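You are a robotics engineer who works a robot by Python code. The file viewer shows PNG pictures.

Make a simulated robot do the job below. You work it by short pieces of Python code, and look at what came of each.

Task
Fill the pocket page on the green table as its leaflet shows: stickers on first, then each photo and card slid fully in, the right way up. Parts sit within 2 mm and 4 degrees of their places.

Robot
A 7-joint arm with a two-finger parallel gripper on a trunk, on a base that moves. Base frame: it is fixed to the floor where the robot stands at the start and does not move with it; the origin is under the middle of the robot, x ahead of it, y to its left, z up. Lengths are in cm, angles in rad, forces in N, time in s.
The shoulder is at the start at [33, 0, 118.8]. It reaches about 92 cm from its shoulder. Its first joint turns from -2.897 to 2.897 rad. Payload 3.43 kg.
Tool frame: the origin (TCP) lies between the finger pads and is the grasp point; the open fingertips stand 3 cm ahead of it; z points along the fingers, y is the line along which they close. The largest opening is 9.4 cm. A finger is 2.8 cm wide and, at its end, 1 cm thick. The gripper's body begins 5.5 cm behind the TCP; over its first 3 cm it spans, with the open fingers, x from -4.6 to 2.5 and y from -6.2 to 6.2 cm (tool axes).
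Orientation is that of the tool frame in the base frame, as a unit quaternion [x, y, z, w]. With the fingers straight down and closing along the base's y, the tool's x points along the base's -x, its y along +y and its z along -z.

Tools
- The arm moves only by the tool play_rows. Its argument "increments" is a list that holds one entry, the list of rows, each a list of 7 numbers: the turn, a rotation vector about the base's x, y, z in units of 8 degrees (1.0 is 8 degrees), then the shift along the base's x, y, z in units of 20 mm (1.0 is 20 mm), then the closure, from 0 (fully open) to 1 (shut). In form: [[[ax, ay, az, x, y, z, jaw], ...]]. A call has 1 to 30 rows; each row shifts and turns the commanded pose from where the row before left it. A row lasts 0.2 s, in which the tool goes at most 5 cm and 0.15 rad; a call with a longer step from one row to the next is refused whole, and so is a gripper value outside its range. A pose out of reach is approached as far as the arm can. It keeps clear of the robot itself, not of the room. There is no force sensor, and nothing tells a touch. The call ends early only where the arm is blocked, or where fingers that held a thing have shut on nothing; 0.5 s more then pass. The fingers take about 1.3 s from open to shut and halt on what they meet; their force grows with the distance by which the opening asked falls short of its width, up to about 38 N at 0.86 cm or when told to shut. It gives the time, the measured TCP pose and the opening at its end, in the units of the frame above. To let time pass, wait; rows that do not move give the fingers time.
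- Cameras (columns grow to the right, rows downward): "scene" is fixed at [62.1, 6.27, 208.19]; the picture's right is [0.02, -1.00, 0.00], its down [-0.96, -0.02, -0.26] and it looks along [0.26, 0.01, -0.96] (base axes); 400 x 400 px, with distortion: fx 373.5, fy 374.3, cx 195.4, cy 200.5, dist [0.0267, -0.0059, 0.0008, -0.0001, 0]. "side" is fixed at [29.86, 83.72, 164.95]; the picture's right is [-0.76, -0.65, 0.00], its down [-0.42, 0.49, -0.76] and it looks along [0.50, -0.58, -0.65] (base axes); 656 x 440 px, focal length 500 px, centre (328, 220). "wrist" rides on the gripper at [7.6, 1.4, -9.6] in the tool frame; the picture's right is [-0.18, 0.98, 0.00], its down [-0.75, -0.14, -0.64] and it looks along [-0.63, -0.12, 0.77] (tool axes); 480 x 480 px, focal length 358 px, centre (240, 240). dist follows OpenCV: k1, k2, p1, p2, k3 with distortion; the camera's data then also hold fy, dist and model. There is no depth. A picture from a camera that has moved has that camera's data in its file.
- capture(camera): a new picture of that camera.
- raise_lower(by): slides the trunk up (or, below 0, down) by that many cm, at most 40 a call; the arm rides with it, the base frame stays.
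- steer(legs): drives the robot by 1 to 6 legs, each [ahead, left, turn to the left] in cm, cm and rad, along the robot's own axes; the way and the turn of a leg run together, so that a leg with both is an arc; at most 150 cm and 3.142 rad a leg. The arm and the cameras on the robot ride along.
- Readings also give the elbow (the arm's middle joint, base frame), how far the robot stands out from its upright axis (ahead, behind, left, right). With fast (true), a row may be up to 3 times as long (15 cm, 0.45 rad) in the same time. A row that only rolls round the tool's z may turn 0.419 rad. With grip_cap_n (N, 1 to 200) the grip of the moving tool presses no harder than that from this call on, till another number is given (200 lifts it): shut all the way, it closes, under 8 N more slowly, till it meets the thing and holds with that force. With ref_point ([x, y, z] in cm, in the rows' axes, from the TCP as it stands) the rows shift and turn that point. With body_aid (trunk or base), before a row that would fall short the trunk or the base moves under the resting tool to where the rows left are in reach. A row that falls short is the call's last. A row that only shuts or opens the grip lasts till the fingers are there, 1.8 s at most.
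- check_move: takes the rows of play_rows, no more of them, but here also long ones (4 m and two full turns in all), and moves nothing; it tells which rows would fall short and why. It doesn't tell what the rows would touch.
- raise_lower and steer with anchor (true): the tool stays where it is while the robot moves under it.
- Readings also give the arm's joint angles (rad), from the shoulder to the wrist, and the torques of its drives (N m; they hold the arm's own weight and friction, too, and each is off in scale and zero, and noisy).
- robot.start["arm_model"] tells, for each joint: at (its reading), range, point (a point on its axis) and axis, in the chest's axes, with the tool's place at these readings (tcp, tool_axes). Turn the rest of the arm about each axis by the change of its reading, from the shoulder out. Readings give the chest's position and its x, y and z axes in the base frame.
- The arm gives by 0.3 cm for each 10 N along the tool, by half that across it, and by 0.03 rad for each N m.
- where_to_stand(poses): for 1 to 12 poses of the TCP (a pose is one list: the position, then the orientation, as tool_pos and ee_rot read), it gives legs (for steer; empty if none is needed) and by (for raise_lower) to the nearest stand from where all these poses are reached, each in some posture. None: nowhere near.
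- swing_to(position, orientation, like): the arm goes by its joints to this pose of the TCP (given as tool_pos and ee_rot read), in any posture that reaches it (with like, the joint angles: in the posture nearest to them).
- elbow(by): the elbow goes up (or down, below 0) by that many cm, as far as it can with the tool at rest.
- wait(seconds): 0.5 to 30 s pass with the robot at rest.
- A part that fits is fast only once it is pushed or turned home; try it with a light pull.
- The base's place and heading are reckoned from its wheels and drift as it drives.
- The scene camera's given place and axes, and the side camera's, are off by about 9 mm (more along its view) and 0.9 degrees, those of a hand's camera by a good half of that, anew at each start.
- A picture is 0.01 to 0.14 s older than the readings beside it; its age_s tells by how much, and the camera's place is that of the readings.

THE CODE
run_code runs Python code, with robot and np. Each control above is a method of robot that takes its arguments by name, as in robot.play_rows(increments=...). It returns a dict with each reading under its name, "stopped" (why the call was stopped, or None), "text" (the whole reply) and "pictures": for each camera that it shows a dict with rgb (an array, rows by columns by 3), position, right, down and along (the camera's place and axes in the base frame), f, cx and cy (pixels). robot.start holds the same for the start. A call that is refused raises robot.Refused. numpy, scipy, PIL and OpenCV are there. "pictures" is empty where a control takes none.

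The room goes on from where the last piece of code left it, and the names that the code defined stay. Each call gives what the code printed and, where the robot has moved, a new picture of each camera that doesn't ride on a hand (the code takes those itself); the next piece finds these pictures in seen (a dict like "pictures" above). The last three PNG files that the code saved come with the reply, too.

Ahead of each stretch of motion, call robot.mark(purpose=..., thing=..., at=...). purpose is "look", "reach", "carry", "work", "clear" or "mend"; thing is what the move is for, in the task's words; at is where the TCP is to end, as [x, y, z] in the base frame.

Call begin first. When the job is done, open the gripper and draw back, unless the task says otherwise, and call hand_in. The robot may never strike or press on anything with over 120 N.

Request:
begin()

```text
The code runs in /workdir/runs/start0.
time: 0.0
tool_pos: [47.02, -45.49, 115.34]
ee_rot: [0.0, 1.0, -0.001, 0.0]
gripper_width: 9.39
joint angles: [2.07, 1.587, -1.084, 1.974, 1.791, -2.011, -0.044]
joint torques: [0.06, 17.87, 8.14, -2.33, -0.98, 0.04, -0.11]
elbow: [17.9, -34.0, 120.9]
trunk travel left (down, up): [-38.3, 22.7]
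robot x, y, heading: [0.0, 0.2, 0.002]
stands out: [54.5, 45.0, 29.0, 51.7]
chest position: [33.01, -0.07, 118.72]
chest axes: [[1.0, 0.0, -0.0001], [0.0, 1.0, 0.0001], [0.0001, -0.0001, 1.0]]
at 0 s; pictures: scene, side
```

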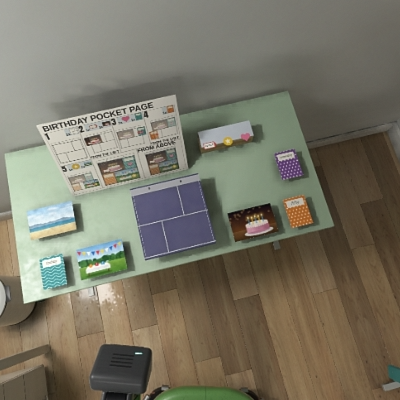

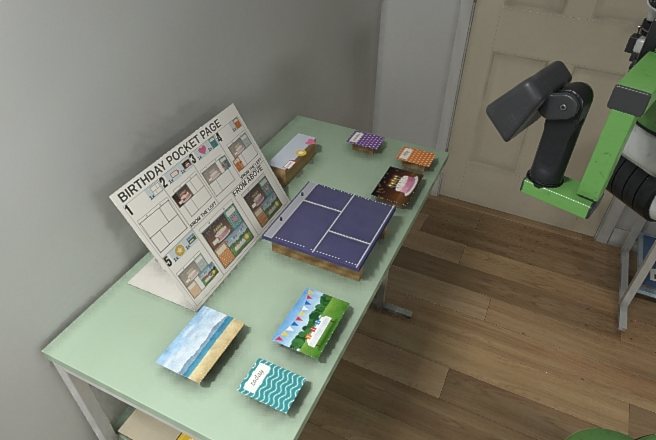

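```python
from PIL import Image
import cv2
print(robot.start.keys())
print(robot.start['text'])
print(robot.start['arm_model'])
P={}
for c in ['scene','side','wrist']:
    r=robot.capture(camera=c)
    P[c]=r['pictures'][c]
    print(c,{k:v for k,v in P[c].items() if k!='rgb'})
def save(img,name,s=1,box=None):
    if isinstance(img,dict): img=img['rgb']
    im=Image.fromarray(np.asarray(img).astype(np.uint8))
    if box: im=im.crop(box)
    im=im.resize((int(im.width*s),int(im.height*s)),Image.BICUBIC)
    im.save(name)
save(P['scene'],'a.png',4,(0,70,350,320))
save(P['side'],'b.png',5,(100,90,310,320))
save(P['wrist'],'c.png',1)
```

```text
dict_keys(['stopped', 'text', 'time', 'tool_pos', 'ee_rot', 'gripper_width', 'joint angles', 'joint torques', 'elbow', 'trunk travel left (down, up)', 'robot x, y, heading', 'stands out', 'chest position', 'chest axes', 'pictures', 'arm_model'])
time: 0.0
tool_pos: [47.02, -45.49, 115.34]
ee_rot: [0.0, 1.0, -0.001, 0.0]
gripper_width: 9.39
joint angles: [2.07, 1.587, -1.084, 1.974, 1.791, -2.011, -0.044]
joint torques: [0.06, 17.87, 8.14, -2.33, -0.98, 0.04, -0.11]
elbow: [17.9, -34.0, 120.9]
trunk travel left (down, up): [-38.3, 22.7]
robot x, y, heading: [0.0, 0.2, 0.002]
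stands out: [54.5, 45.0, 29.0, 51.7]
chest position: [33.01, -0.07, 118.72]
chest axes: [[1.0, 0.0, -0.0001], [0.0, 1.0, 0.0001], [0.0001, -0.0001, 1.0]]
{'at': [2.07083, 1.58581, -1.0835, 1.97362, 1.79088, -2.00992, -0.04346], 'range': [[-2.86234, 2.86234], [-1.15192, 2.16421], [-2.56563, 2.56563], [0.03491, 2.56563], [-2.86234, 2.86234], [-2.00713, 2.00713], [-3.00197, 3.00197]], 'point': [[-0.01, 0.01, 10.02], [-0.01, 0.01, 0.02], [-5.35, -9.75, 0.19], [-14.87, -34.11, 2.34], [-5.86, -38.17, 7.55], [14.08, -45.53, 17.06], [14.08, -45.52, 10.06]], 'axis': [[0.0001, -0.0001, -1.0], [-0.8776, 0.4794, -0.0001], [-0.4794, -0.8775, 0.015], [-0.4047, 0.2362, 0.8834], [0.9043, -0.0401, 0.4249], [-0.0442, -0.999, -0.0003], [-0.0003, 0.0003, -1.0]], 'slides': [False, False, False, False, False, False, False], 'tcp': [14.08, -45.52, -3.44], 'tool_axes': [[-1.0, 0.0007, 0.0003], [0.0007, 1.0, 0.0003], [-0.0003, 0.0003, -1.0]]}
scene {'position': array([ 62.1 ,   6.27, 208.19]), 'right': array([ 0.0239, -0.9997,  0.    ]), 'down': array([-0.9644, -0.0231, -0.2634]), 'along': array([ 0.2633,  0.0063, -0.9647]), 'f': 373.5, 'cx': 195.4, 'cy': 200.5, 'fy': 374.3, 'dist': array([ 0.0267, -0.0059,  0.0008, -0.0001,  0.    ]), 'model': 'radial', 'age_s': 0.045}
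side {'position': array([ 29.86,  83.72, 164.95]), 'right': array([-0.7558, -0.6547,  0.    ]), 'down': array([-0.4244,  0.4899, -0.7615]), 'along': array([ 0.4986, -0.5755, -0.6482]), 'f': 500.1, 'cx': 328.0, 'cy': 220.0, 'age_s': 0.107}
wrist {'position': array([ 39.53, -44.14, 125.04]), 'right': array([0.1841, 0.9829, 0.0011]), 'down': array([ 0.7545, -0.142 ,  0.6408]), 'along': array([ 0.63  , -0.1171, -0.7677]), 'f': 357.8, 'cx': 240.0, 'cy': 240.0, 'age_s': 0.018}
at 0 s; pictures: a.png, b.png, c.png
```

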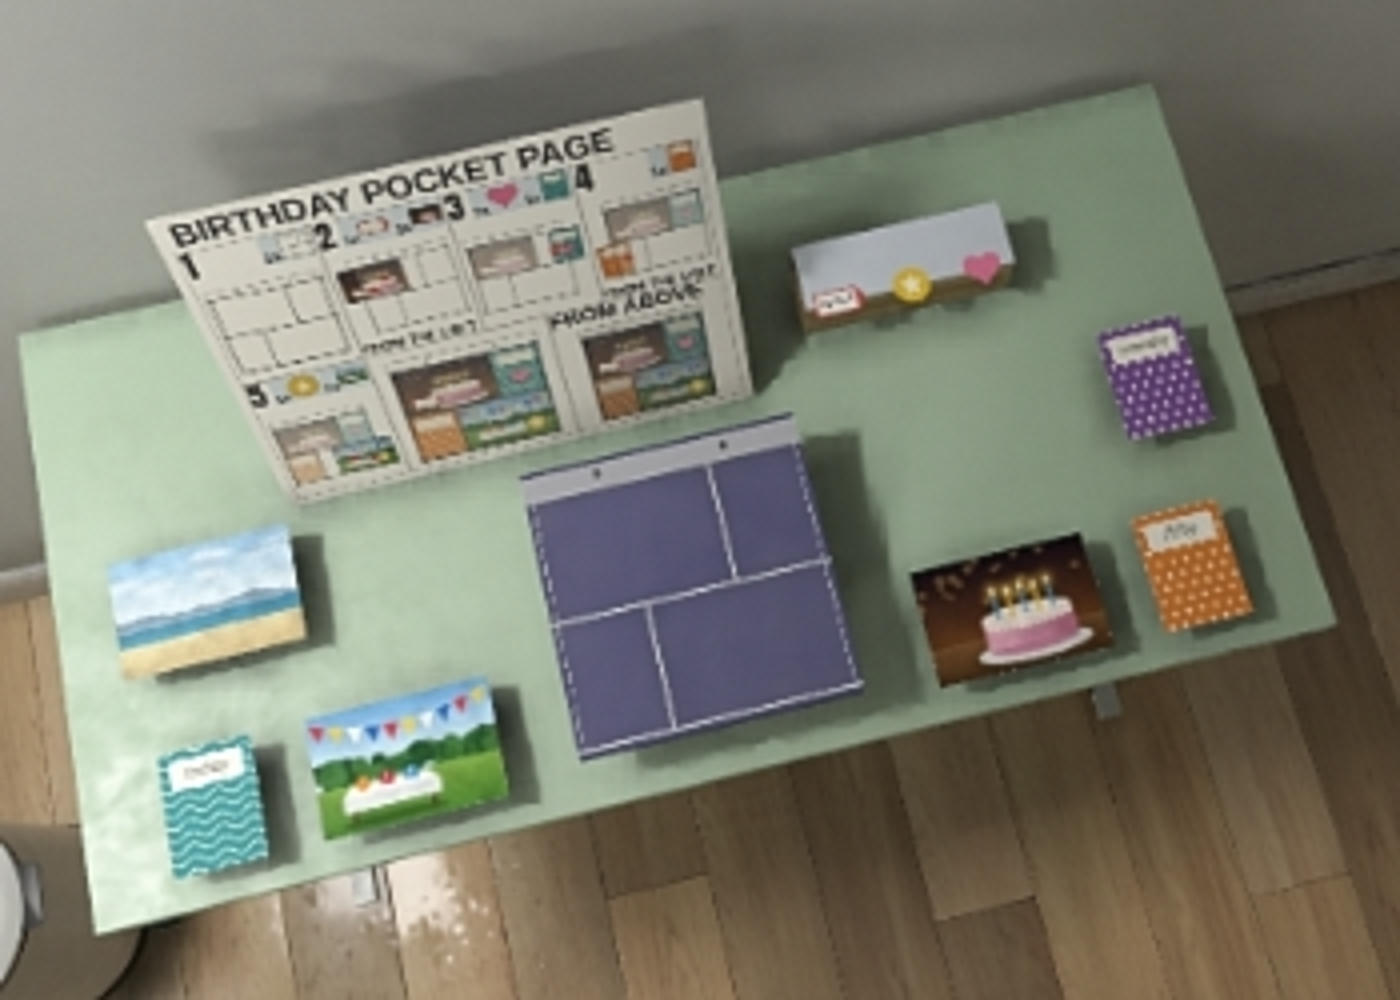

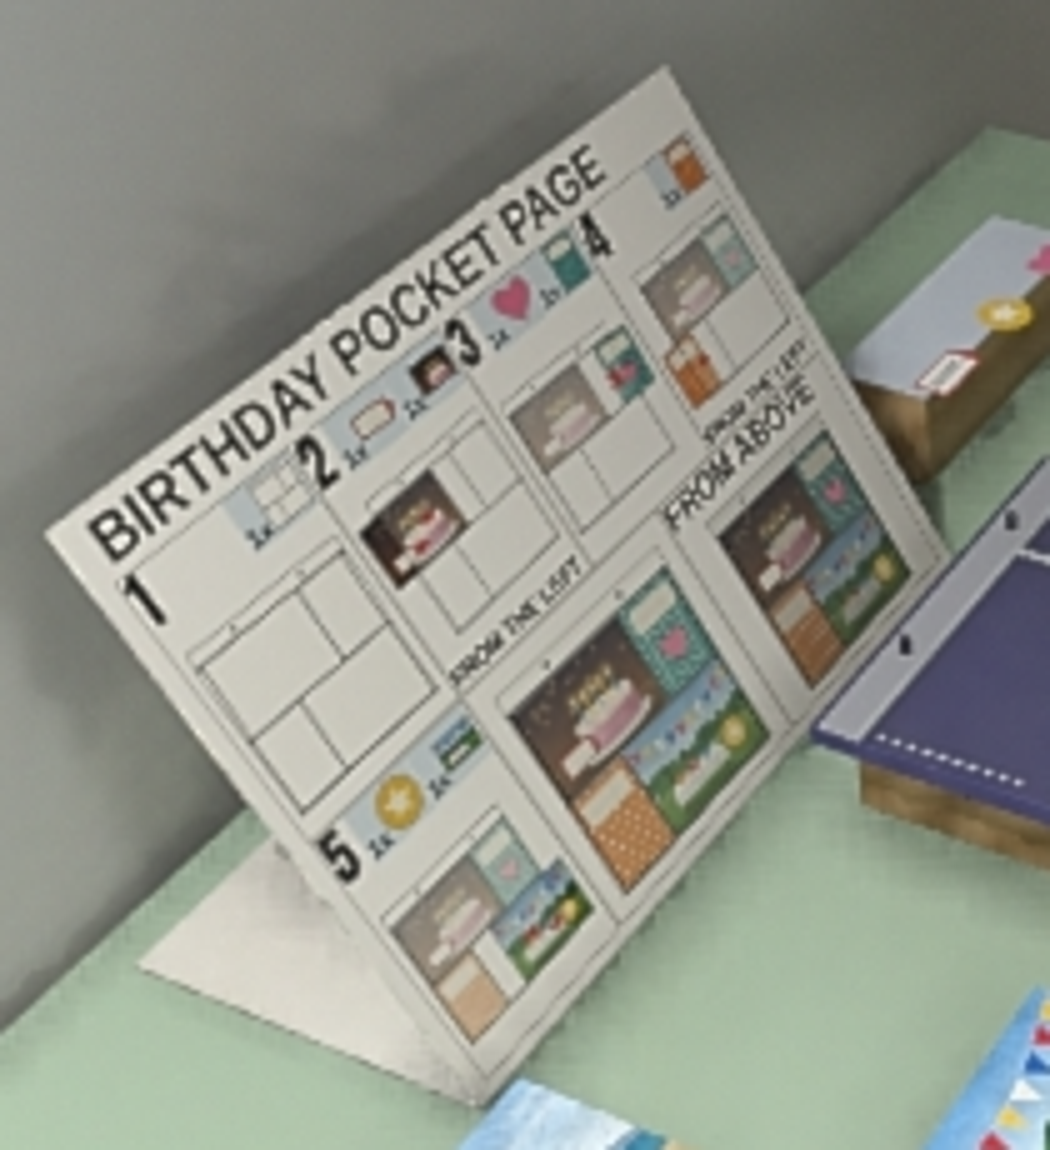

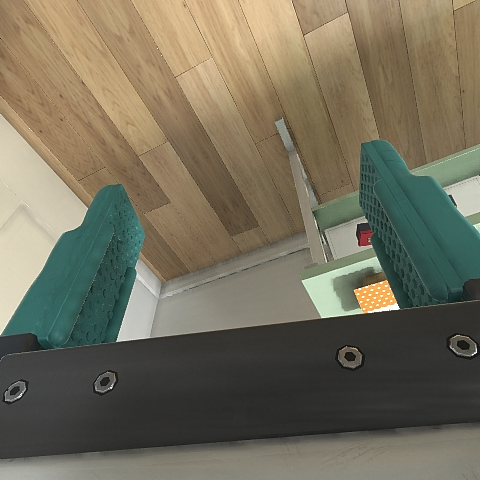

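```python
def cap(c,n=1):
    ps=[robot.capture(camera=c)['pictures'][c] for i in range(n)]
    p=dict(ps[-1]); p['rgb']=np.mean([q['rgb'].astype(float) for q in ps],0)
    return p
S0=cap('scene',6); D0=cap('side',6)
print(np.abs(S0['rgb']-P['scene']['rgb']).mean(),np.abs(D0['rgb']-P['side']['rgb']).mean())
save(D0,'a.png',7,(250,110,450,290))
save(D0,'b.png',6,(140,270,370,430))
save(S0,'c.png',8,(120,110,280,270))
```

```text
0.6611315972222221 0.6598723515644247
at 0 s; pictures: a.png, b.png, c.png
```

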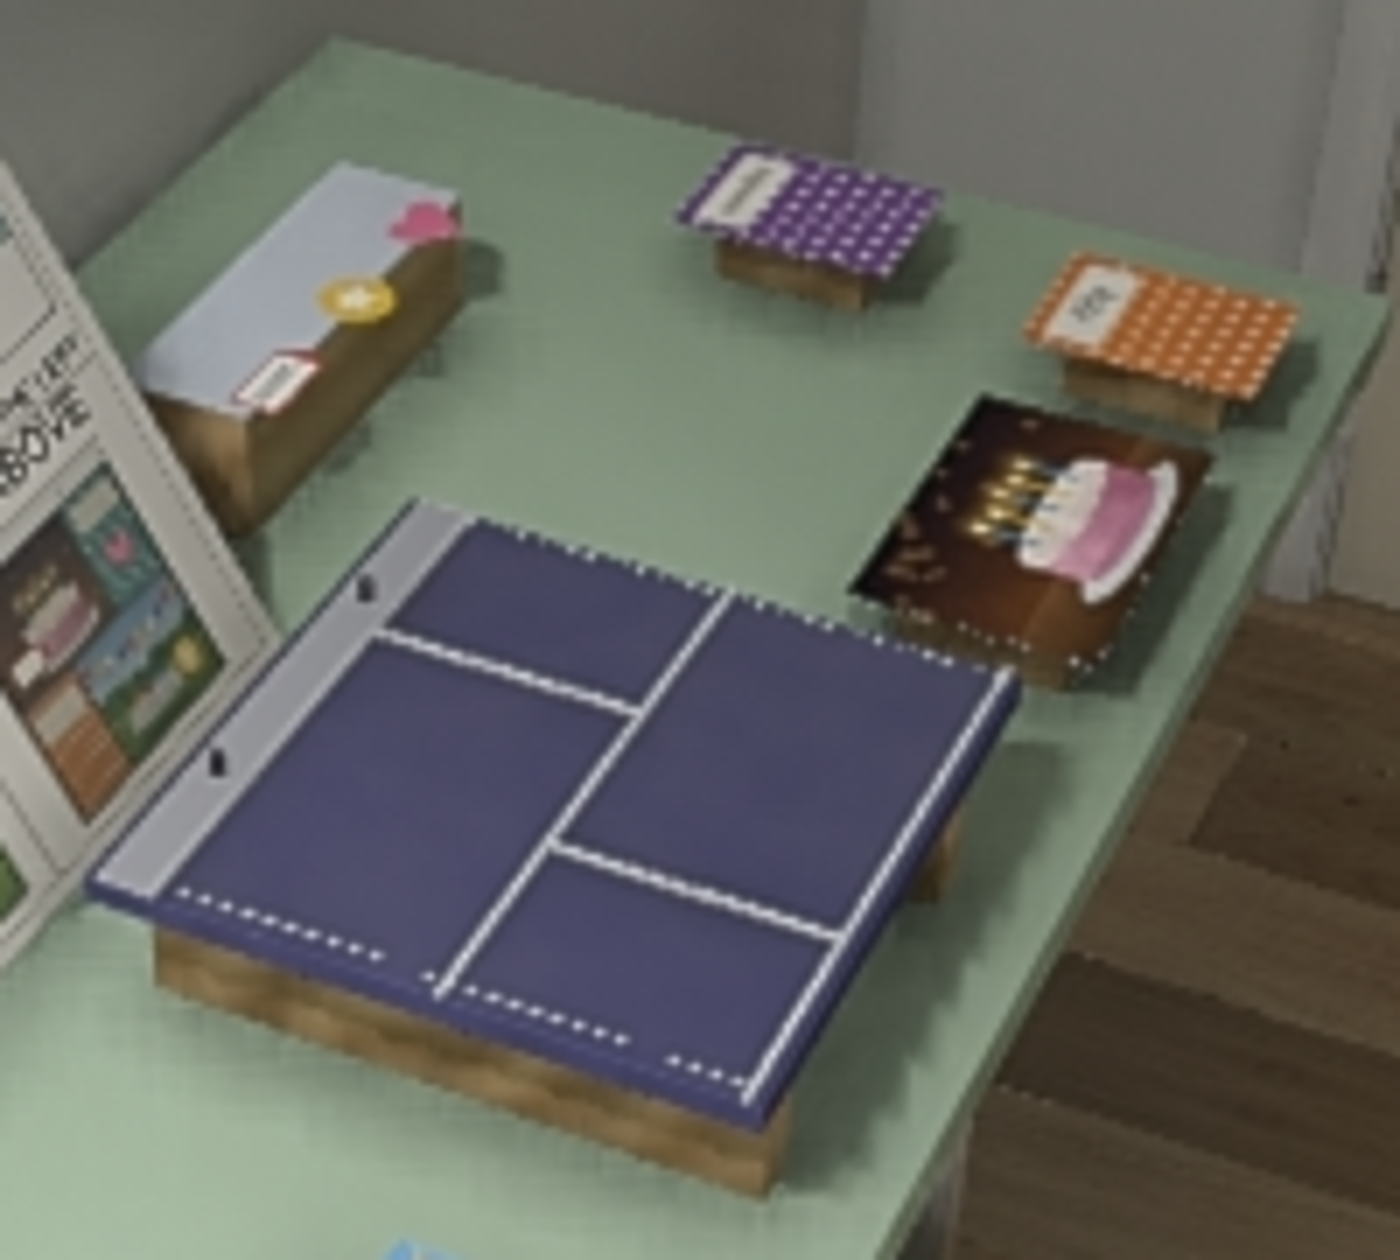

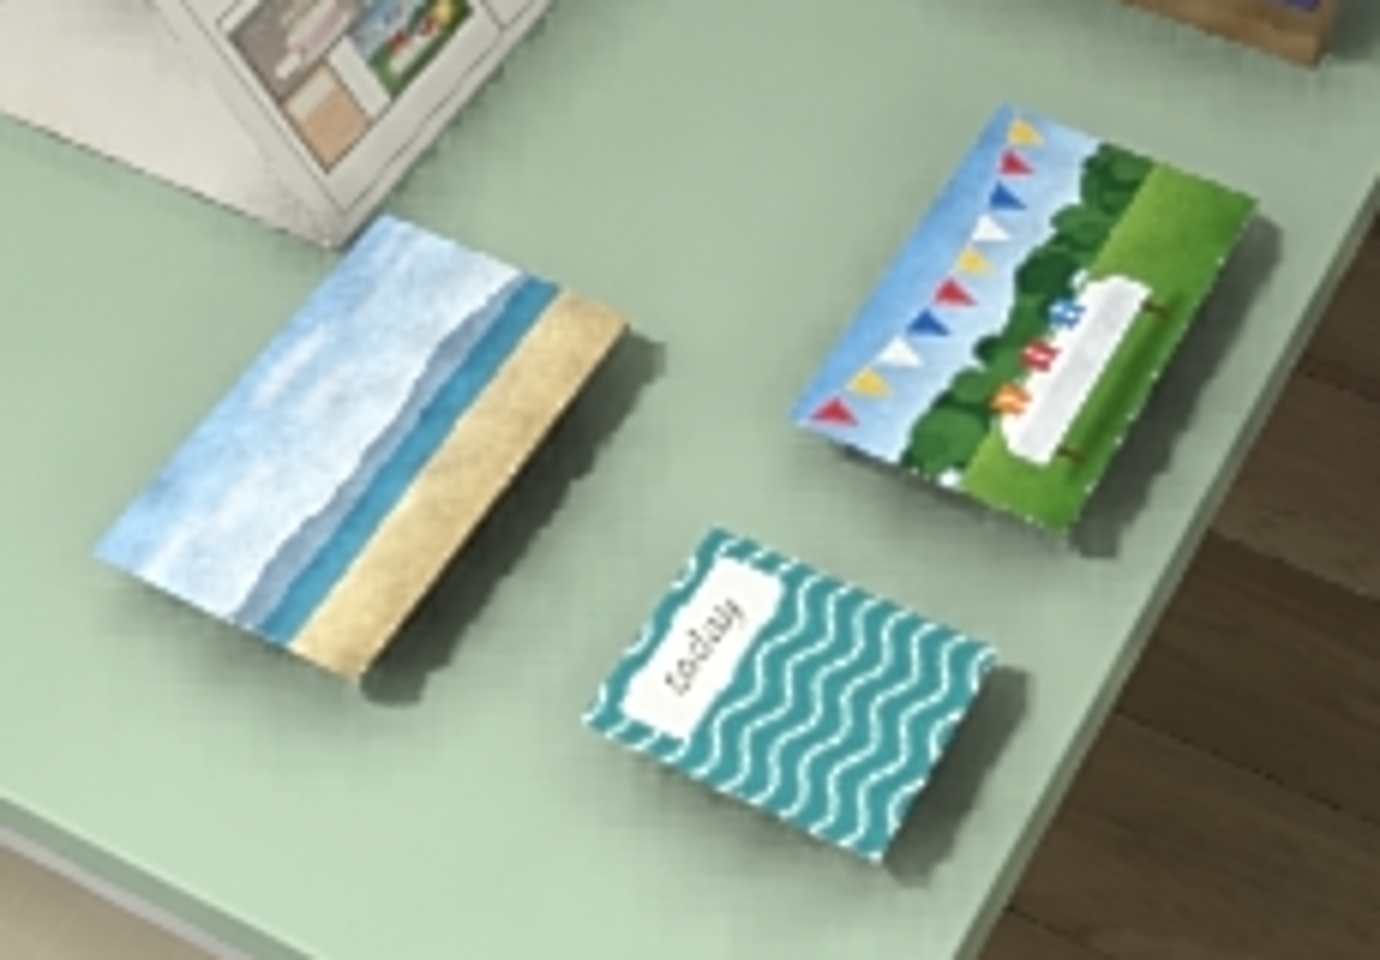

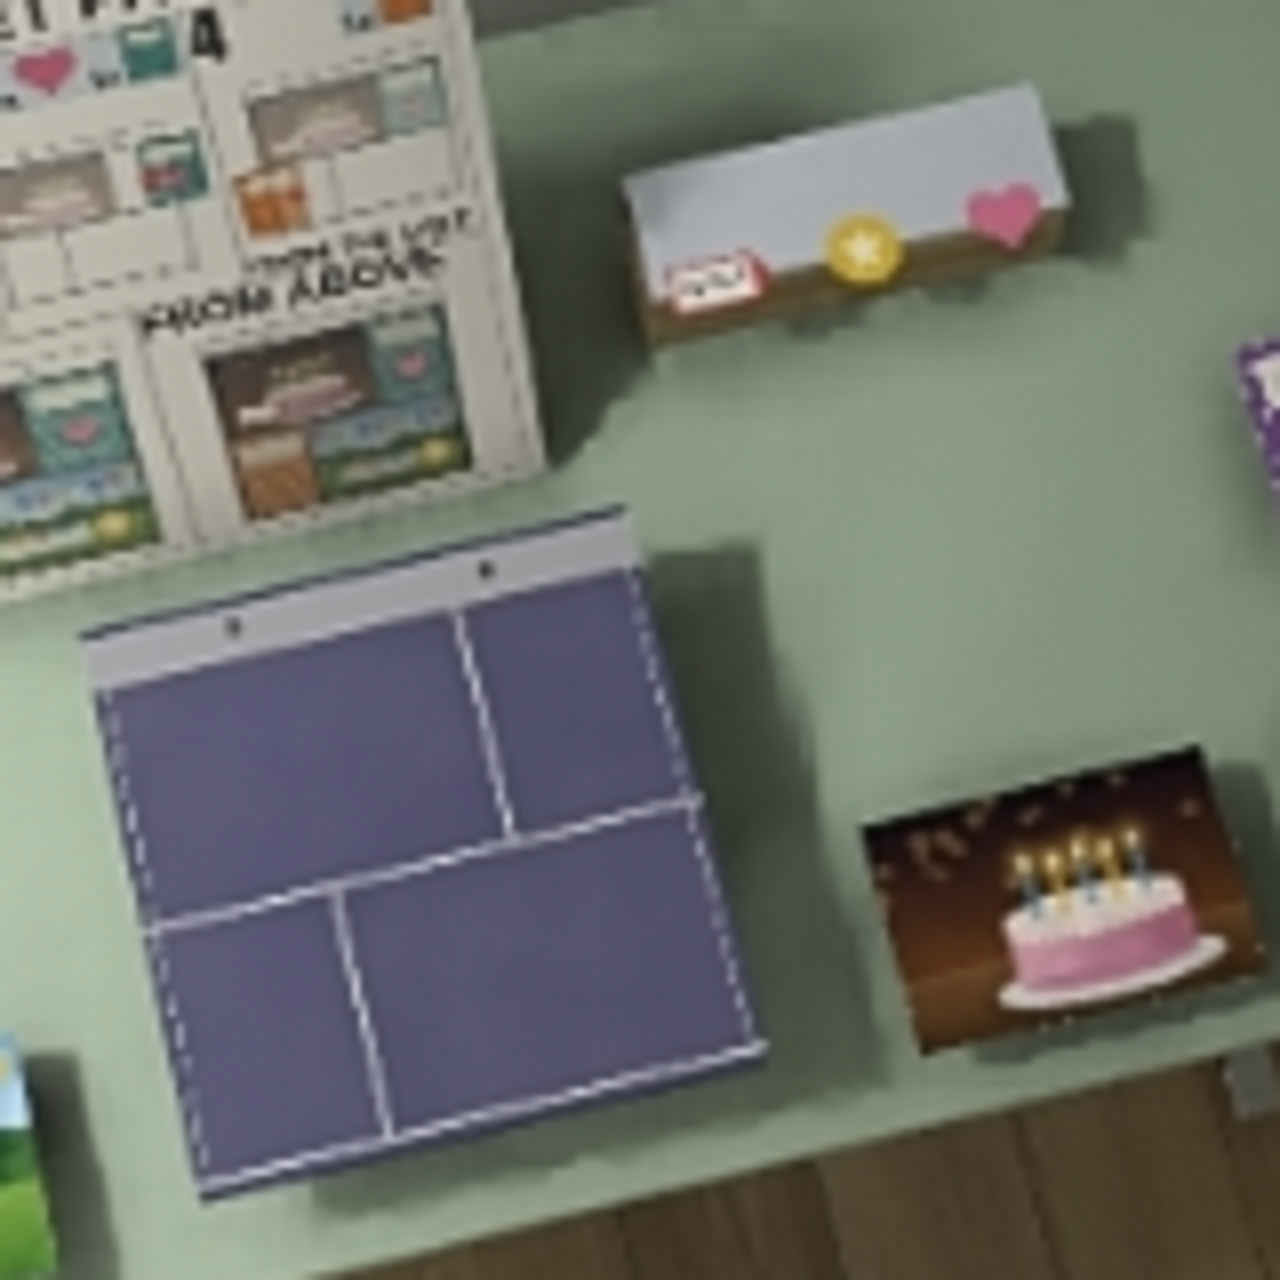

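```python
from scipy.spatial.transform import Rotation as Rot
from scipy.optimize import least_squares
np.set_printoptions(precision=3,suppress=True,linewidth=160)
def KD(p):
    K=np.array([[p['f'],0,p['cx']],[0,p.get('fy',p['f']),p['cy']],[0,0,1.]])
    return K,np.array(p.get('dist',np.zeros(5)),float)
def camR(p):
    M=np.array([p['right'],p['down'],p['along']]).T
    u,s,vt=np.linalg.svd(M); return u@vt
def ray(p,uv):
    K,D=KD(p)
    n=cv2.undistortPoints(np.array([[uv]],float),K,D)[0,0]
    d=camR(p)@np.array([n[0],n[1],1]); return np.array(p['position'],float),d/np.linalg.norm(d)
def proj(p,X):
    K,D=KD(p); X=np.atleast_2d(np.array(X,float))
    Xc=(X-p['position'])@camR(p)
    return cv2.projectPoints(Xc,np.zeros(3),np.zeros(3),K,D)[0][:,0]
def onz(p,uv,z):
    o,d=ray(p,uv); return o+d*(z-o[2])/d[2]
def tri(obs):
    A=np.zeros((3,3));b=np.zeros(3);rs=[]
    for p,uv in obs:
        o,d=ray(p,uv);M=np.eye(3)-np.outer(d,d);A+=M;b+=M@o;rs.append((M,o))
    X=np.linalg.solve(A,b); return X,[round(np.linalg.norm(M@(X-o)),2) for M,o in rs]
sa=lambda x,y:(x/4,70+y/4); sc=lambda x,y:(120+x/8,110+y/8)
da=lambda x,y:(250+x/7,110+y/7); db=lambda x,y:(140+x/6,270+y/6); dl=lambda x,y:(100+x/5,90+y/5)
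pairs={
'pgT1':(sc(457,612),da(374,633)),'pgT2':(sc(512,838),da(643,712)),'pgT3':(sc(336,888),da(549,846)),'pgT4':(sc(390,1138),da(843,938)),
'pgFL':(sc(203,1187),da(748,1102)),'pgFR':(sc(766,1045),da(1008,670)),'pgML':(sc(144,935),da(439,997)),'pgMR':(sc(702,797),da(729,592)),
'cakeBL':(sc(862,827),da(849,592)),'cakeBR':(sc(1199,745),da(983,394)),'cakeFR':(sc(1268,972),da(1214,457)),'cakeFL':(sc(922,1056),da(1098,671)),
'orBL':(sa(1131,517),da(1022,331)),'orBR':(sa(1215,497),da(1076,253)),'orFR':(sa(1254,613),da(1302,302)),'orFL':(sa(1167,633),da(1252,400)),
'teBL':(sa(158,754),db(582,719)),'teBR':(sa(249,735),db(718,526)),'teFR':(sa(268,860),db(1000,651)),'teFL':(sa(175,880),db(880,863)),
'gaBL':(sa(304,718),db(788,421)),'gaBR':(sa(486,676),db(1005,102)),'gaFR':(sa(510,797),db(1259,201)),'gaFL':(sa(325,840),db(1066,534)),
'beBL':(sa(107,564),db(93,555)),'beBR':(sa(288,525),db(387,213)),'beFR':(sa(306,638),db(630,319)),'beFL':(sa(124,679),db(356,681)),
'star':(sc(863,249),da(357,299)),'heart':(sc(1005,212),da(424,223)),'label':(sc(714,283),da(276,381)),
'stBR':(sc(1032,84),da(342,162)),'stFR':(sc(1070,204),da(459,193)),'stFL':(sc(652,304),da(246,417)),
'tabBR':(sa(1153,85),da(334,37)),'tabFR':(sa(1336,623),da(1390,297)),'tabBL':(sa(19,336),(41.5,351)),
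'lfTL':(sa(146,220),dl(45,533)),'lfTR':(sa(702,99),dl(667,65)),'lfBL':(sa(298,505),dl(482,1103)),
}
W0={}
for k,(a,b) in pairs.items():
    X,e=tri([(S0,a),(D0,b)]);W0[k]=X;print(k,X,e)
```

```text
pgT1 [99.54  13.197 87.341] [np.float64(0.33), np.float64(0.33)]
pgT2 [89.57  10.453 87.417] [np.float64(0.57), np.float64(0.57)]
pgT3 [87.453 17.718 87.222] [np.float64(0.44), np.float64(0.44)]
pgT4 [77.192 15.045 87.4  ] [np.float64(0.44), np.float64(0.44)]
pgFL [75.134 22.523 87.008] [np.float64(0.41), np.float64(0.41)]
pgFR [81.345 -0.093 87.151] [np.float64(0.46), np.float64(0.46)]
pgML [85.317 25.511 87.263] [np.float64(0.41), np.float64(0.41)]
pgMR [91.741  2.673 87.023] [np.float64(0.41), np.float64(0.41)]
cakeBL [91.445 -4.369 83.122] [np.float64(0.53), np.float64(0.53)]
cakeBR [ 95.503 -18.949  82.935] [np.float64(0.5), np.float64(0.5)]
cakeFR [ 85.766 -21.546  82.815] [np.float64(0.37), np.float64(0.37)]
cakeFL [81.681 -6.92  82.8  ] [np.float64(0.53), np.float64(0.53)]
orBL [ 96.811 -23.402  83.289] [np.float64(0.6), np.float64(0.6)]
orBR [ 99.037 -30.899  82.659] [np.float64(0.54), np.float64(0.54)]
orFR [ 88.925 -33.453  83.059] [np.float64(0.31), np.float64(0.31)]
orFL [ 86.942 -26.14   82.715] [np.float64(0.46), np.float64(0.46)]
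teBL [74.668 57.831 83.338] [np.float64(0.54), np.float64(0.54)]
teBR [76.405 50.543 83.476] [np.float64(0.48), np.float64(0.48)]
teFR [66.498 47.901 83.449] [np.float64(0.34), np.float64(0.34)]
teFL [64.673 55.187 83.23 ] [np.float64(0.48), np.float64(0.48)]
gaBL [77.855 46.2   83.214] [np.float64(0.58), np.float64(0.58)]
gaBR [81.743 31.362 83.392] [np.float64(0.49), np.float64(0.49)]
gaFR [71.9   28.731 83.125] [np.float64(0.4), np.float64(0.4)]
gaFL [68.017 43.443 83.242] [np.float64(0.52), np.float64(0.52)]
beBL [90.584 64.184 83.481] [np.float64(0.58), np.float64(0.58)]
beBR [94.472 49.333 83.48 ] [np.float64(0.45), np.float64(0.45)]
beFR [84.697 46.798 83.32 ] [np.float64(0.45), np.float64(0.45)]
beFL [80.827 61.48  83.334] [np.float64(0.54), np.float64(0.54)]
star [117.089  -4.195  85.723] [np.float64(0.55), np.float64(0.55)]
heart [119.06  -10.5    85.658] [np.float64(0.53), np.float64(0.53)]
label [115.315   2.397  85.779] [np.float64(0.52), np.float64(0.52)]
stBR [125.227 -11.806  85.727] [np.float64(0.6), np.float64(0.6)]
stFR [119.581 -13.383  85.603] [np.float64(0.48), np.float64(0.48)]
stFL [114.23    5.137  85.932] [np.float64(0.47), np.float64(0.47)]
tabBR [141.318 -27.981  79.424] [np.float64(0.52), np.float64(0.52)]
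tabFR [ 88.949 -41.762  79.286] [np.float64(0.4), np.float64(0.4)]
tabBL [112.585  76.756  80.081] [np.float64(0.5), np.float64(0.5)]
lfTL [111.417  54.183 106.645] [np.float64(0.51), np.float64(0.51)]
lfTR [122.481  13.49  106.668] [np.float64(0.53), np.float64(0.53)]
lfBL [97.294 49.894 80.044] [np.float64(0.38), np.float64(0.38)]
at 0 s; pictures: none, as the robot has not moved
```

```python
TH=np.radians(15.2)
RT=Rot.from_euler('z',TH).as_matrix()
T2B=lambda p:np.array(p,float)@RT.T
B2T=lambda p:np.array(p,float)@RT
for k,X in W0.items(): print(k,B2T(X))
print('blocks')
for n,uv in dict(or1=da(1063,390),or2=da(1222,430),pu1=da(718,278),pu2=da(866,310),ck=da(1060,690),pd1=da(155,985),pd2=da(768,1198),pd3=da(945,900),st1=da(245,540),st2=da(462,300)).items(): print(n,B2T(onz(D0,uv,79.6)))
AM=robot.start['arm_model']
q0=np.array(AM['at']);QR=np.array(AM['range']);AP=np.array(AM['point']);AX=np.array(AM['axis']);AX/=np.linalg.norm(AX,axis=1)[:,None]
def fk(q,chest=(33.01,-0.07,118.72),Rc=np.eye(3)):
    R=np.eye(3);t=np.zeros(3);pts=[]
    for i in range(7):
        pts.append(R@AP[i]+t)
        Ri=Rot.from_rotvec(AX[i]*(q[i]-q0[i])).as_matrix()
        t=t+R@(AP[i]-Ri@AP[i]);R=R@Ri
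    p=R@np.array(AM['tcp'])+t
    return Rc@p+chest,Rc@R@np.array(AM['tool_axes']).T,np.array(pts)@Rc.T+chest
print(fk(q0)); print(fk(np.zeros(7)))
save(P['wrist'],'c.png',2.5)
save(D0,'a.png',2)
```

```text
pgT1 [ 99.517 -13.363  87.341]
pgT2 [ 89.177 -13.397  87.417]
pgT3 [89.04  -5.831 87.222]
pgT4 [78.436 -5.72  87.4  ]
pgFL [78.411  2.036 87.008]
pgFR [ 78.475 -21.418  87.151]
pgML [89.02   2.249 87.263]
pgMR [ 89.233 -21.474  87.023]
cakeBL [ 87.1   -28.192  83.122]
cakeBR [ 87.194 -43.325  82.935]
cakeFR [ 77.117 -43.279  82.815]
cakeFL [ 77.009 -28.094  82.8  ]
orBL [ 87.289 -47.967  83.289]
orBR [ 87.471 -55.784  82.659]
orFR [ 77.044 -55.598  83.059]
orFL [ 77.047 -48.02   82.715]
teBL [87.218 36.231 83.338]
teBR [86.984 28.742 83.476]
teFR [76.731 28.79  83.449]
teFL [76.88 36.3  83.23]
gaBL [87.245 24.171 83.214]
gaBR [87.106  8.832 83.392]
gaFR [76.917  8.874 83.125]
gaFL [77.028 24.09  83.242]
beBL [104.244  38.188  83.481]
beBR [104.102  22.838  83.48 ]
beFR [94.004 22.954 83.32 ]
beFL [94.119 38.137 83.334]
star [111.893 -34.748  85.723]
heart [112.142 -41.349  85.658]
label [111.909 -27.922  85.779]
stBR [117.751 -44.226  85.727]
stFR [111.889 -44.267  85.603]
stFL [111.58  -24.992  85.932]
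tabBR [129.037 -64.054  79.424]
tabFR [ 74.888 -63.622  79.286]
tabBL [128.771  44.552  80.081]
lfTL [121.726  23.075 106.645]
lfTR [121.733 -19.095 106.668]
lfBL [106.972  22.639  80.044]
blocks
or1 [ 85.13  -49.824  79.6  ]
or2 [ 78.049 -49.9    79.6  ]
pu1 [102.1   -51.558  79.6  ]
pu2 [ 95.116 -52.001  79.6  ]
ck [ 78.419 -30.299  79.6  ]
pd1 [101.565  -0.95   79.6  ]
pd2 [78.254 -0.983 79.6  ]
pd3 [ 78.159 -17.108  79.6  ]
st1 [111.579 -25.096  79.6  ]
st2 [111.675 -44.935  79.6  ]
(array([ 47.09, -45.59, 115.28]), array([[-1.   ,  0.001, -0.   ],
       [ 0.001,  1.   ,  0.   ],
       [ 0.   ,  0.   , -1.   ]]), array([[ 33.  ,  -0.06, 128.74],
       [ 33.  ,  -0.06, 118.74],
       [ 27.66,  -9.82, 118.91],
       [ 18.14, -34.18, 121.06],
       [ 27.15, -38.24, 126.27],
       [ 47.09, -45.6 , 135.78],
       [ 47.09, -45.59, 128.78]]))
(array([33.032, -6.544, 28.249]), array([[-1.,  0., -0.],
       [ 0.,  1., -0.],
       [ 0., -0., -1.]]), array([[ 33.   ,  -0.06 , 128.74 ],
       [ 33.001,  -0.062, 118.74 ],
       [ 33.004,  -0.071, 107.613],
       [ 36.768,  -0.074,  81.642],
       [ 33.021,  -0.073,  71.117],
       [ 33.028,  -6.545,  48.749],
       [ 33.029,  -6.538,  41.749]]))
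at 0 s; pictures: c.png, a.png
```

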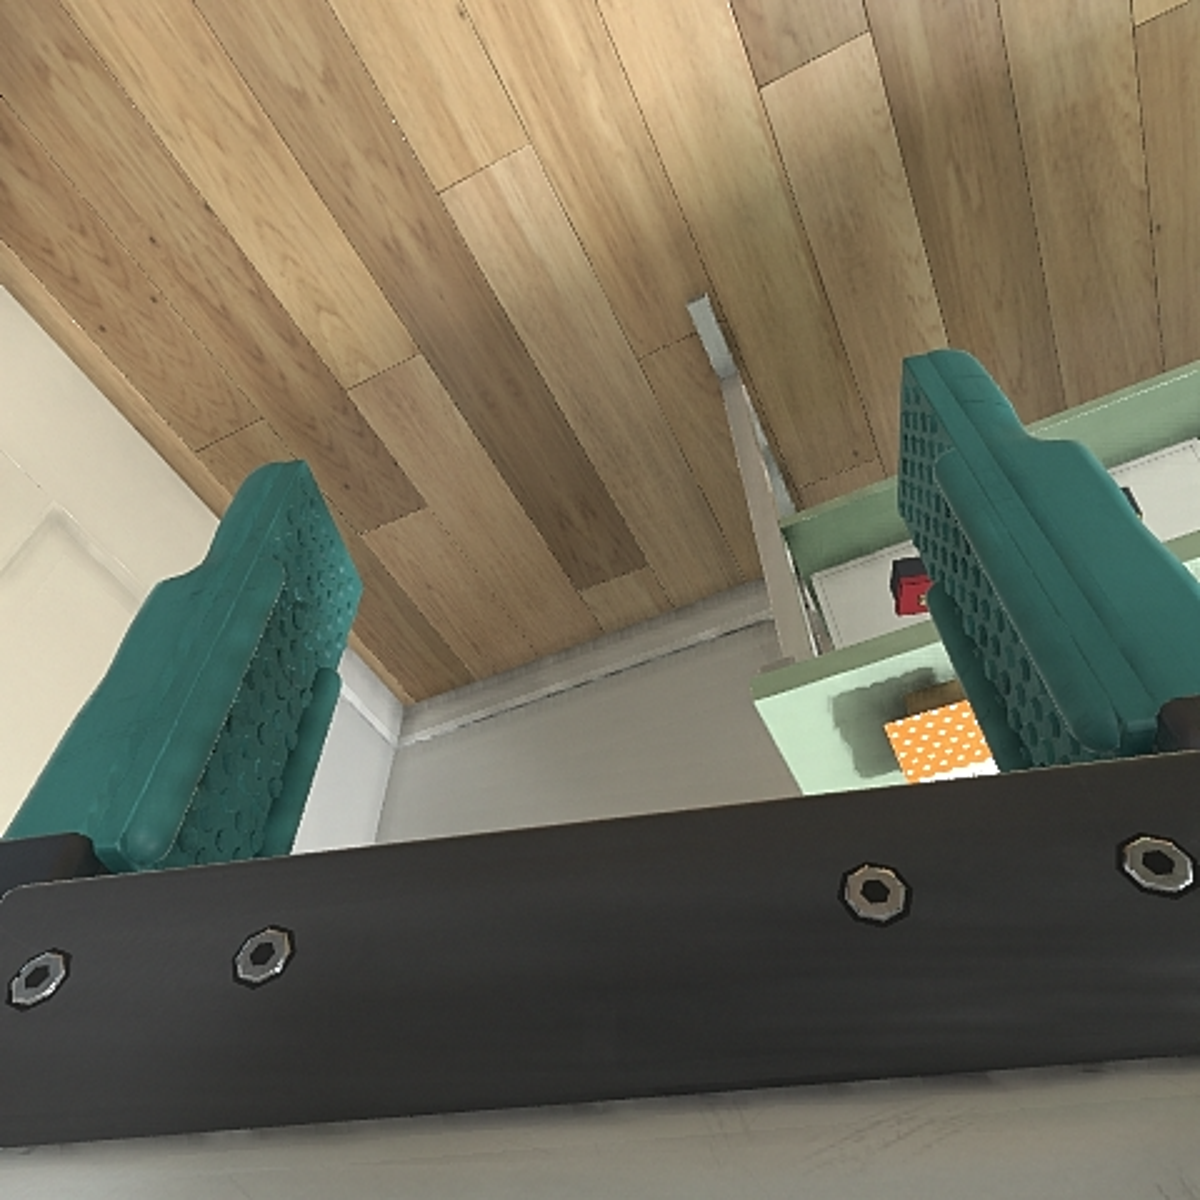

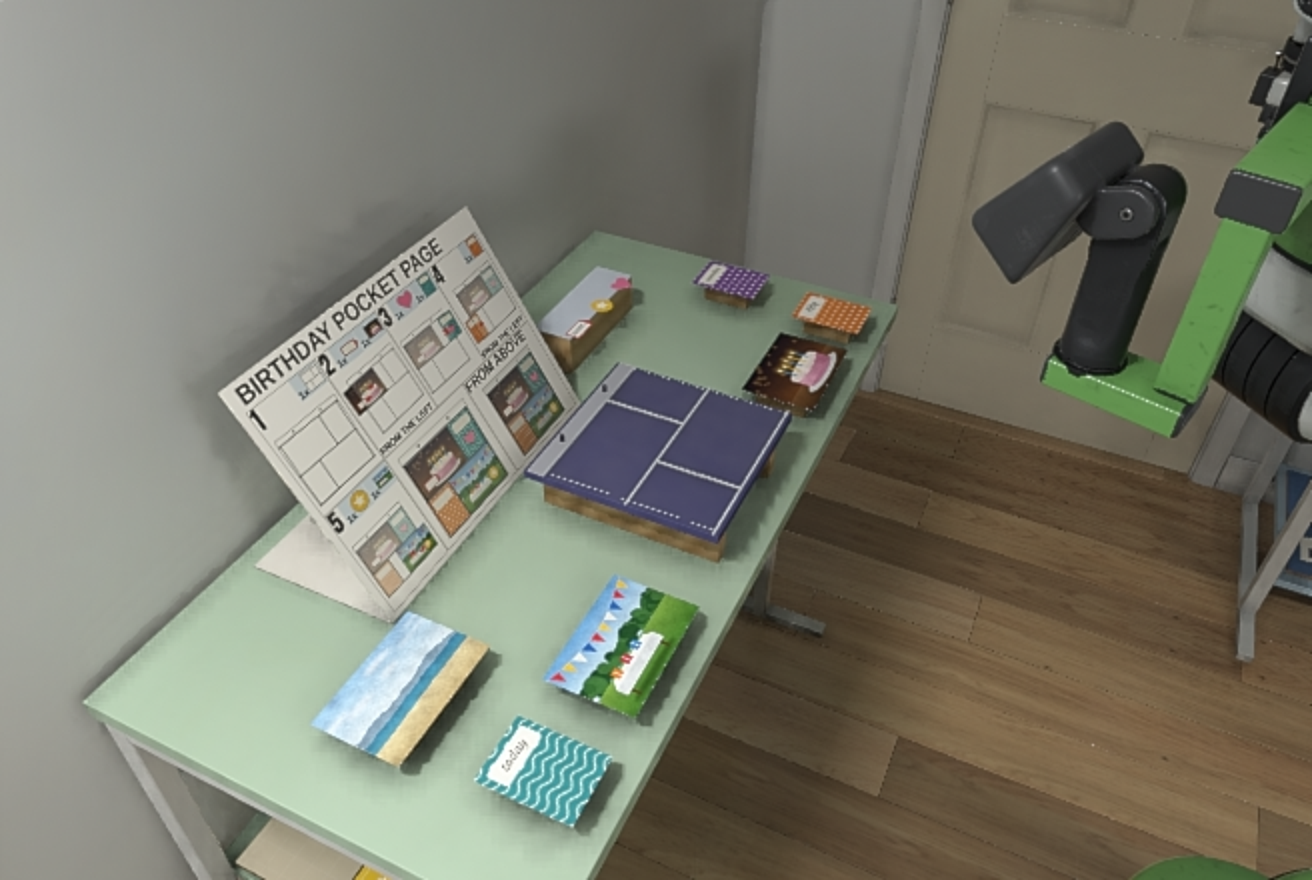

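```python
def Rtool(yaw=0,pitch=0,roll=0):
    # table frame; yaw + = fingers point to the left; pitch + = fingers point down; y up at zero
    R0=np.array([[0,1,0],[0,0,1],[1,0,0]],float).T  # cols x=+v,y=up,z=+u
    return Rot.from_euler('z',yaw,degrees=True).as_matrix()@Rot.from_euler('y',pitch,degrees=True).as_matrix()@Rot.from_euler('x',roll,degrees=True).as_matrix()@R0
def rodr(a,t):
    K=np.array([[0,-a[2],a[1]],[a[2],0,-a[0]],[-a[1],a[0],0]]);return np.eye(3)+np.sin(t)*K+(1-np.cos(t))*K@K
def fk(q,chest=(33.01,-0.07,118.72),Rc=np.eye(3)):
    R=np.eye(3);t=np.zeros(3);pts=[]
    for i in range(7):
        pts.append(R@AP[i]+t)
        Ri=rodr(AX[i],q[i]-q0[i])
        t=t+R@(AP[i]-Ri@AP[i]);R=R@Ri
    p=R@np.array(AM['tcp'])+t
    return Rc@p+chest,Rc@R@np.array(AM['tool_axes']).T,np.array(pts)@Rc.T+chest
QM=QR.mean(1);QH=(QR[:,1]-QR[:,0])/2
def ik(pT,RTool,qi,cz=118.72,w=0.3):
    p=T2B(pT);R=RT@RTool;ch=np.array([33.01,-0.07,cz])
    def f(q):
        a,b,_=fk(q,ch)
        return np.r_[a-p,30*cv2.Rodrigues(b@R.T)[0][:,0],w*((q-QM)/QH)**3]
    s=least_squares(f,np.clip(qi,QR[:,0]+1e-3,QR[:,1]-1e-3),bounds=(QR[:,0],QR[:,1]),max_nfev=60)
    return s.x,np.linalg.norm(s.fun[:6]),B2T(fk(s.x,ch)[2][3])
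rng=np.random.default_rng(0)
sols=[]
for i in range(30):
    q,e,el=ik([100,-10,96],Rtool(28,30),rng.uniform(QR[:,0],QR[:,1]))
    if e<0.1 and not any(np.abs(q-s).max()<0.3 for s in sols): sols.append(q);print(q,e,el)
print('from start',ik([100,-10,96],Rtool(28,30),q0))
```

```text
[ 0.355  0.667 -0.779  1.725  0.667 -1.118  1.459] 0.0002526810119215131 [ 53.75  -21.131  91.251]
[-0.754  1.705  2.217  1.701  2.611  1.306  2.533] 0.002868607554441758 [ 65.971   6.032 121.478]
[ 0.406  0.73  -0.645  1.42  -2.237  1.045 -2.044] 0.02080566061215897 [ 54.357 -23.73   93.101]
[ 0.646  1.062 -1.272  1.39  -1.949  0.702 -1.78 ] 0.010181793333061556 [ 54.839 -32.552 101.635]
[ 0.533  0.788 -1.084  1.734  0.724 -0.982  1.622] 0.000224155013736739 [ 53.426 -26.132  93.83 ]
[-2.527 -0.969  2.007  1.396 -2.021  0.794 -1.842] 0.0037535862729925684 [ 54.535 -30.774  99.036]
[ 2.358 -0.923 -2.148  1.611  0.09  -1.521  0.593] 0.004291289573912143 [60.166  3.819 97.992]
[ 0.332  1.978 -2.373  1.678  2.728  0.307  1.019] 0.011489211400137775 [ 62.35  -26.303 130.963]
[-0.806  1.535  1.719  1.49  -0.483 -1.385 -0.068] 0.014111714769760551 [ 65.52   7.16 116.85]
[-0.853  1.211  1.351  1.552 -0.181 -1.505  0.27 ] 0.0017771114682621257 [ 63.011   7.647 106.466]
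[-0.422  0.633  0.331  1.676  0.401 -1.412  1.002] 0.005666522782092016 [56.544 -6.052 90.944]
[ 0.665  0.999 -1.41   1.74   0.759 -0.776  1.864] 0.013151312115417289 [ 53.649 -31.762  99.171]
from start (array([ 0.555,  0.811, -1.126,  1.735,  0.731, -0.959,  1.648]), np.float64(0.00022113104661224464), array([ 53.413, -26.869,  94.35 ]))
at 0 s; pictures: none, as the robot has not moved
```

```python
qa=np.array([0.555,0.811,-1.126,1.735,0.731,-0.959,1.648])
keys={'label':([109,-28,87],(0,25)),'heart':([109,-41,87],(0,25)),'labelplace':([77,-31,86],(0,35)),'heartplace':([78,32,86],(0,35)),
'press_cake':([80,-31,86],(0,80)),'press_teal':([80,32,86],(0,80)),'stick_vert':([111,-41,89],(90,90)),'stick_vert2':([111,-41,89],(-90,90)),
'cake':([75,-30,83],(0,0)),'cake45':([75,-27,83],(-45,0)),'cakein':([88,16,87],(0,0)),'cakein45':([88,18,87],(-45,0)),'teal':([75,30,83],(0,0)),'teal45':([75,28,83],(45,0)),'tealin':([88,-28,87],(0,0)),'tealin45':([88,-30,87],(45,0)),'orange':([75,-49,83],(0,0)),'orin':([77,8,87],(0,0)),'gain':([77,-35,87],(0,0)),'mid':([70,-10,90],(0,0))}
for cz in [118.7,108,128]:
    print('cz',cz)
    for k,(p,a) in keys.items():
        q,e,el=ik(p,Rtool(*a),qa,cz); print(f'{k:12s}',np.round(q,2),round(e,2),np.round(el))
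Wp=dict(P['wrist']);Rr=Rot.from_quat(robot.start['ee_rot']).as_matrix();tp=np.array(robot.start['tool_pos'])
WT=dict(Wp);WT['position']=(Wp['position']-tp)@Rr
for k in ['right','down','along']:WT[k]=Wp[k]@Rr
print({k:v for k,v in WT.items() if k!='rgb'})
def onax(p,uv,ax,val):
    o,d=ray(p,uv); return o+d*(val-o[ax])/d[ax]
for n,uv,y in [('Ltip+',(303,460),-4.7),('Ltip-',(362,577),-4.7),('Rtip+',(904,359),4.7),('Rtip-',(897,508),4.7),('Lrail',(285,565),-4.6),('Lrail-',(338,672),-4.6),('Rrail',(937,458),4.6),('Rrail-',(927,595),4.6),('Lrail end',(160,865),-4.6),('Rrail end',(1090,750),4.6)]:
    print(n,onax(WT,np.array(uv)/2.5-.5,1,y))
print(onax(WT,(0,357),2,-5.5),onax(WT,(479,300),2,-5.5))
```

```text
cz 118.7
label        [-0.01  0.74 -0.08  1.04  0.33 -0.68  1.28] 0.0 [ 59. -16.  94.]
heart        [ 0.36  1.02 -0.69  0.67  1.01 -0.48  1.08] 0.0 [ 60. -26. 102.]
labelplace   [ 0.99  0.07 -0.78  2.19  0.42 -1.34  1.23] 0.0 [ 36. -13.  82.]
heartplace   [-1.65  0.5   0.52  1.43 -0.97 -1.21  2.44] 0.01 [37. 11. 88.]
press_cake   [ 1.06  1.27 -1.71  1.93  1.14 -1.41  2.2 ] 0.0 [ 44. -42. 107.]
press_teal   [-1.35  0.87  0.48  1.13 -0.49 -1.78  2.16] 0.03 [48. 18. 97.]
stick_vert   [ 0.22  1.46 -1.69  0.4   1.57 -1.22 -0.07] 11.87 [ 66. -23. 114.]
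stick_vert2  [ 0.2   1.46 -1.66  0.33  1.57 -1.23  3.  ] 11.95 [ 66. -22. 114.]
cake         [ 0.81 -0.2  -0.33  2.09  1.18 -0.82  0.46] 0.0 [31. -5. 82.]
cake45       [ 1.51 -0.71 -1.1   1.92 -0.18  0.02  1.13] 0.0 [40. 13. 89.]
cakein       [-1.37  0.22  0.6   1.44 -1.57 -0.51  3.  ] 0.57 [39.  0. 83.]
cakein45     [-1.14  0.54  0.16  1.05 -1.57 -1.46  3.  ] 6.2 [47.  8. 89.]
teal         [ 1.38 -0.23 -2.57  1.39 -1.58 -0.92  3.  ] 3.65 [35.  3. 83.]
teal45       [ 0.18 -0.06 -1.22  1.77  0.04 -0.18  1.47] 0.0 [32. -5. 82.]
tealin       [ 1.01  0.12 -0.98  1.88  0.74 -0.45  0.98] 0.0 [ 37. -14.  82.]
tealin45     [ 0.85  0.55 -0.64  1.37  1.82 -1.26  0.26] 0.0 [ 44. -28.  89.]
orange       [ 1.11  0.24 -0.41  1.64  1.47 -0.97  0.35] 0.0 [ 36. -20.  83.]
orin         [ 0.78 -0.69 -1.17  1.94 -0.53 -0.05  1.47] 0.0 [23. 12. 89.]
gain         [ 0.88 -0.05 -0.39  2.06  1.13 -0.86  0.61] 0.0 [ 34. -10.  82.]
mid          [-0.2  -0.52 -0.19  2.29 -0.48 -0.22  1.94] 0.0 [17. -7. 85.]
cz 108
label        [ 0.2   0.82 -0.46  1.25  0.35 -0.86  1.58] 0.0 [ 59. -21.  85.]
heart        [ 0.46  1.05 -0.76  0.97  0.81 -0.68  1.41] 0.0 [ 59. -29.  92.]
labelplace   [ 1.39  0.53 -1.37  2.36  0.54 -1.38  1.75] 0.0 [ 34. -28.  76.]
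heartplace   [-1.48  0.59  0.26  1.58 -0.88 -1.46  2.29] 0.03 [41. 13. 79.]
press_cake   [ 1.06  1.52 -1.6   2.    1.4  -1.43  2.26] 0.0 [ 44. -44. 106.]
press_teal   [-0.49  1.14 -1.09  1.49  0.88 -1.94  3.  ] 0.01 [65.  2. 94.]
stick_vert   [ 0.22  1.59 -1.63  0.4   1.57 -1.36 -0.08] 11.4 [ 66. -23. 108.]
stick_vert2  [ 0.2   1.59 -1.62  0.34  1.57 -1.36  3.  ] 11.46 [ 67. -22. 108.]
cake         [ 0.04 -0.14  0.29  2.32  0.87 -0.81  0.93] 0.0 [30. -9. 71.]
cake45       [ 1.39 -0.56 -1.19  2.04 -1.14 -0.25  2.17] 0.01 [37.  9. 76.]
cakein       [-1.62  0.4   0.89  1.67 -1.23 -0.51  2.41] 0.03 [38.  7. 75.]
cakein45     [-1.06  0.66  0.03  1.03 -1.57 -1.55  3.  ] 0.92 [50. 10. 81.]
teal         [-1.41  0.27  0.11  1.53 -1.47 -1.05  2.89] 0.0 [38.  3. 73.]
teal45       [-0.36  0.04 -0.76  1.99 -0.16 -0.45  1.74] 0.0 [36. -6. 71.]
tealin       [ 0.75  0.2  -0.74  2.06  0.47 -0.65  1.33] 0.0 [ 39. -16.  72.]
tealin45     [ 0.92  0.63 -0.71  1.62  1.8  -1.19  0.54] 0.0 [ 43. -30.  80.]
orange       [ 1.2   0.29 -0.55  1.89  1.3  -0.97  0.7 ] 0.0 [ 35. -22.  73.]
orin         [ 0.72 -0.48 -1.39  2.12 -0.91 -0.43  1.93] 0.0 [26.  7. 75.]
gain         [ 0.86  0.05 -0.43  2.26  0.9  -0.95  0.98] 0.0 [ 36. -13.  71.]
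mid          [-0.84 -0.45  0.25  2.54 -0.6  -0.66  2.18] 0.01 [ 22. -16.  73.]
cz 128
label        [ 0.02  0.78 -0.17  0.72  0.53 -0.4   1.12] 0.0 [ 60. -16. 104.]
heart        [ 0.32  1.05 -0.87  0.4   1.57 -0.31  0.66] 2.48 [ 61. -25. 112.]
labelplace   [ 0.68 -0.03 -0.43  2.    0.45 -1.13  1.04] 0.0 [ 35. -10.  91.]
heartplace   [-1.58  0.42  0.44  1.22 -1.   -1.06  2.69] 0.01 [38.  9. 96.]
press_cake   [ 1.06  0.99 -1.69  1.78  0.9  -1.43  2.05] 0.0 [ 43. -38. 107.]
press_teal   [-1.44  0.9   0.82  0.93 -0.7  -1.48  2.12] 0.01 [ 46.  18. 107.]
stick_vert   [ 0.22  1.36 -1.75  0.4   1.57 -1.09 -0.05] 13.25 [ 65. -22. 119.]
stick_vert2  [ 0.2   1.35 -1.7   0.33  1.57 -1.09  3.  ] 13.34 [ 66. -21. 119.]
cake         [ 0.93 -0.18 -0.38  1.81  1.44 -0.83  0.09] 0.0 [32. -5. 91.]
cake45       [ 1.39 -0.54 -1.03  1.74  0.42  0.19  0.7 ] 0.0 [37.  8. 95.]
cakein       [-1.51  0.21  0.8   1.34 -1.57 -0.45  3.  ] 5.09 [38.  0. 92.]
cakein45     [-1.24  0.48  0.33  1.02 -1.57 -1.36  3.  ] 11.04 [44.  7. 97.]
teal         [ 1.21 -0.23 -2.33  1.29 -1.57 -0.83  3.  ] 8.41 [34.  2. 92.]
teal45       [ 0.04 -0.02 -1.11  1.52  0.32  0.07  1.23] 0.0 [34. -6. 91.]
tealin       [ 1.03  0.11 -0.95  1.66  1.24 -0.37  0.44] 0.0 [ 36. -14.  91.]
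tealin45     [ 0.71  0.58 -0.51  0.99  1.86 -1.34 -0.06] 0.0 [ 46. -27.  99.]
orange       [ 0.76  0.26  0.05  1.31  1.56 -1.07  0.  ] 0.0 [ 39. -20.  93.]
orin         [ 0.75 -0.61 -1.1   1.76 -0.04  0.12  1.08] 0.01 [24. 10. 97.]
gain         [ 1.05 -0.06 -0.51  1.81  1.37 -0.83  0.25] 0.0 [34. -9. 91.]
mid          [-0.03 -0.54 -0.27  2.07 -0.17  0.02  1.6 ] 0.0 [17. -4. 94.]
{'position': array([ 7.49 ,  1.331, -9.703]), 'right': array([-0.184,  0.983, -0.003]), 'down': array([-0.754, -0.143, -0.641]), 'along': array([-0.63 , -0.116,  0.768]), 'f': 357.8, 'cx': 240.0, 'cy': 240.0, 'age_s': 0.018}
Ltip+ [ 1.047 -4.7    2.771]
Ltip- [-1.53  -4.7    2.953]
Rtip+ [1.065 4.7   2.679]
Rtip- [-1.705  4.7    2.819]
Lrail [ 0.56  -4.6    0.608]
Lrail- [-1.566 -4.6    0.531]
Rrail [0.647 4.6   0.585]
Rrail- [-1.803  4.6    0.659]
Lrail end [ 0.462 -4.6   -4.345]
Rrail end [ 0.452  4.6   -4.278]
[ 1.843 -4.83  -5.5  ] [ 1.877  4.63  -5.5  ]
at 0 s; pictures: none, as the robot has not moved
```

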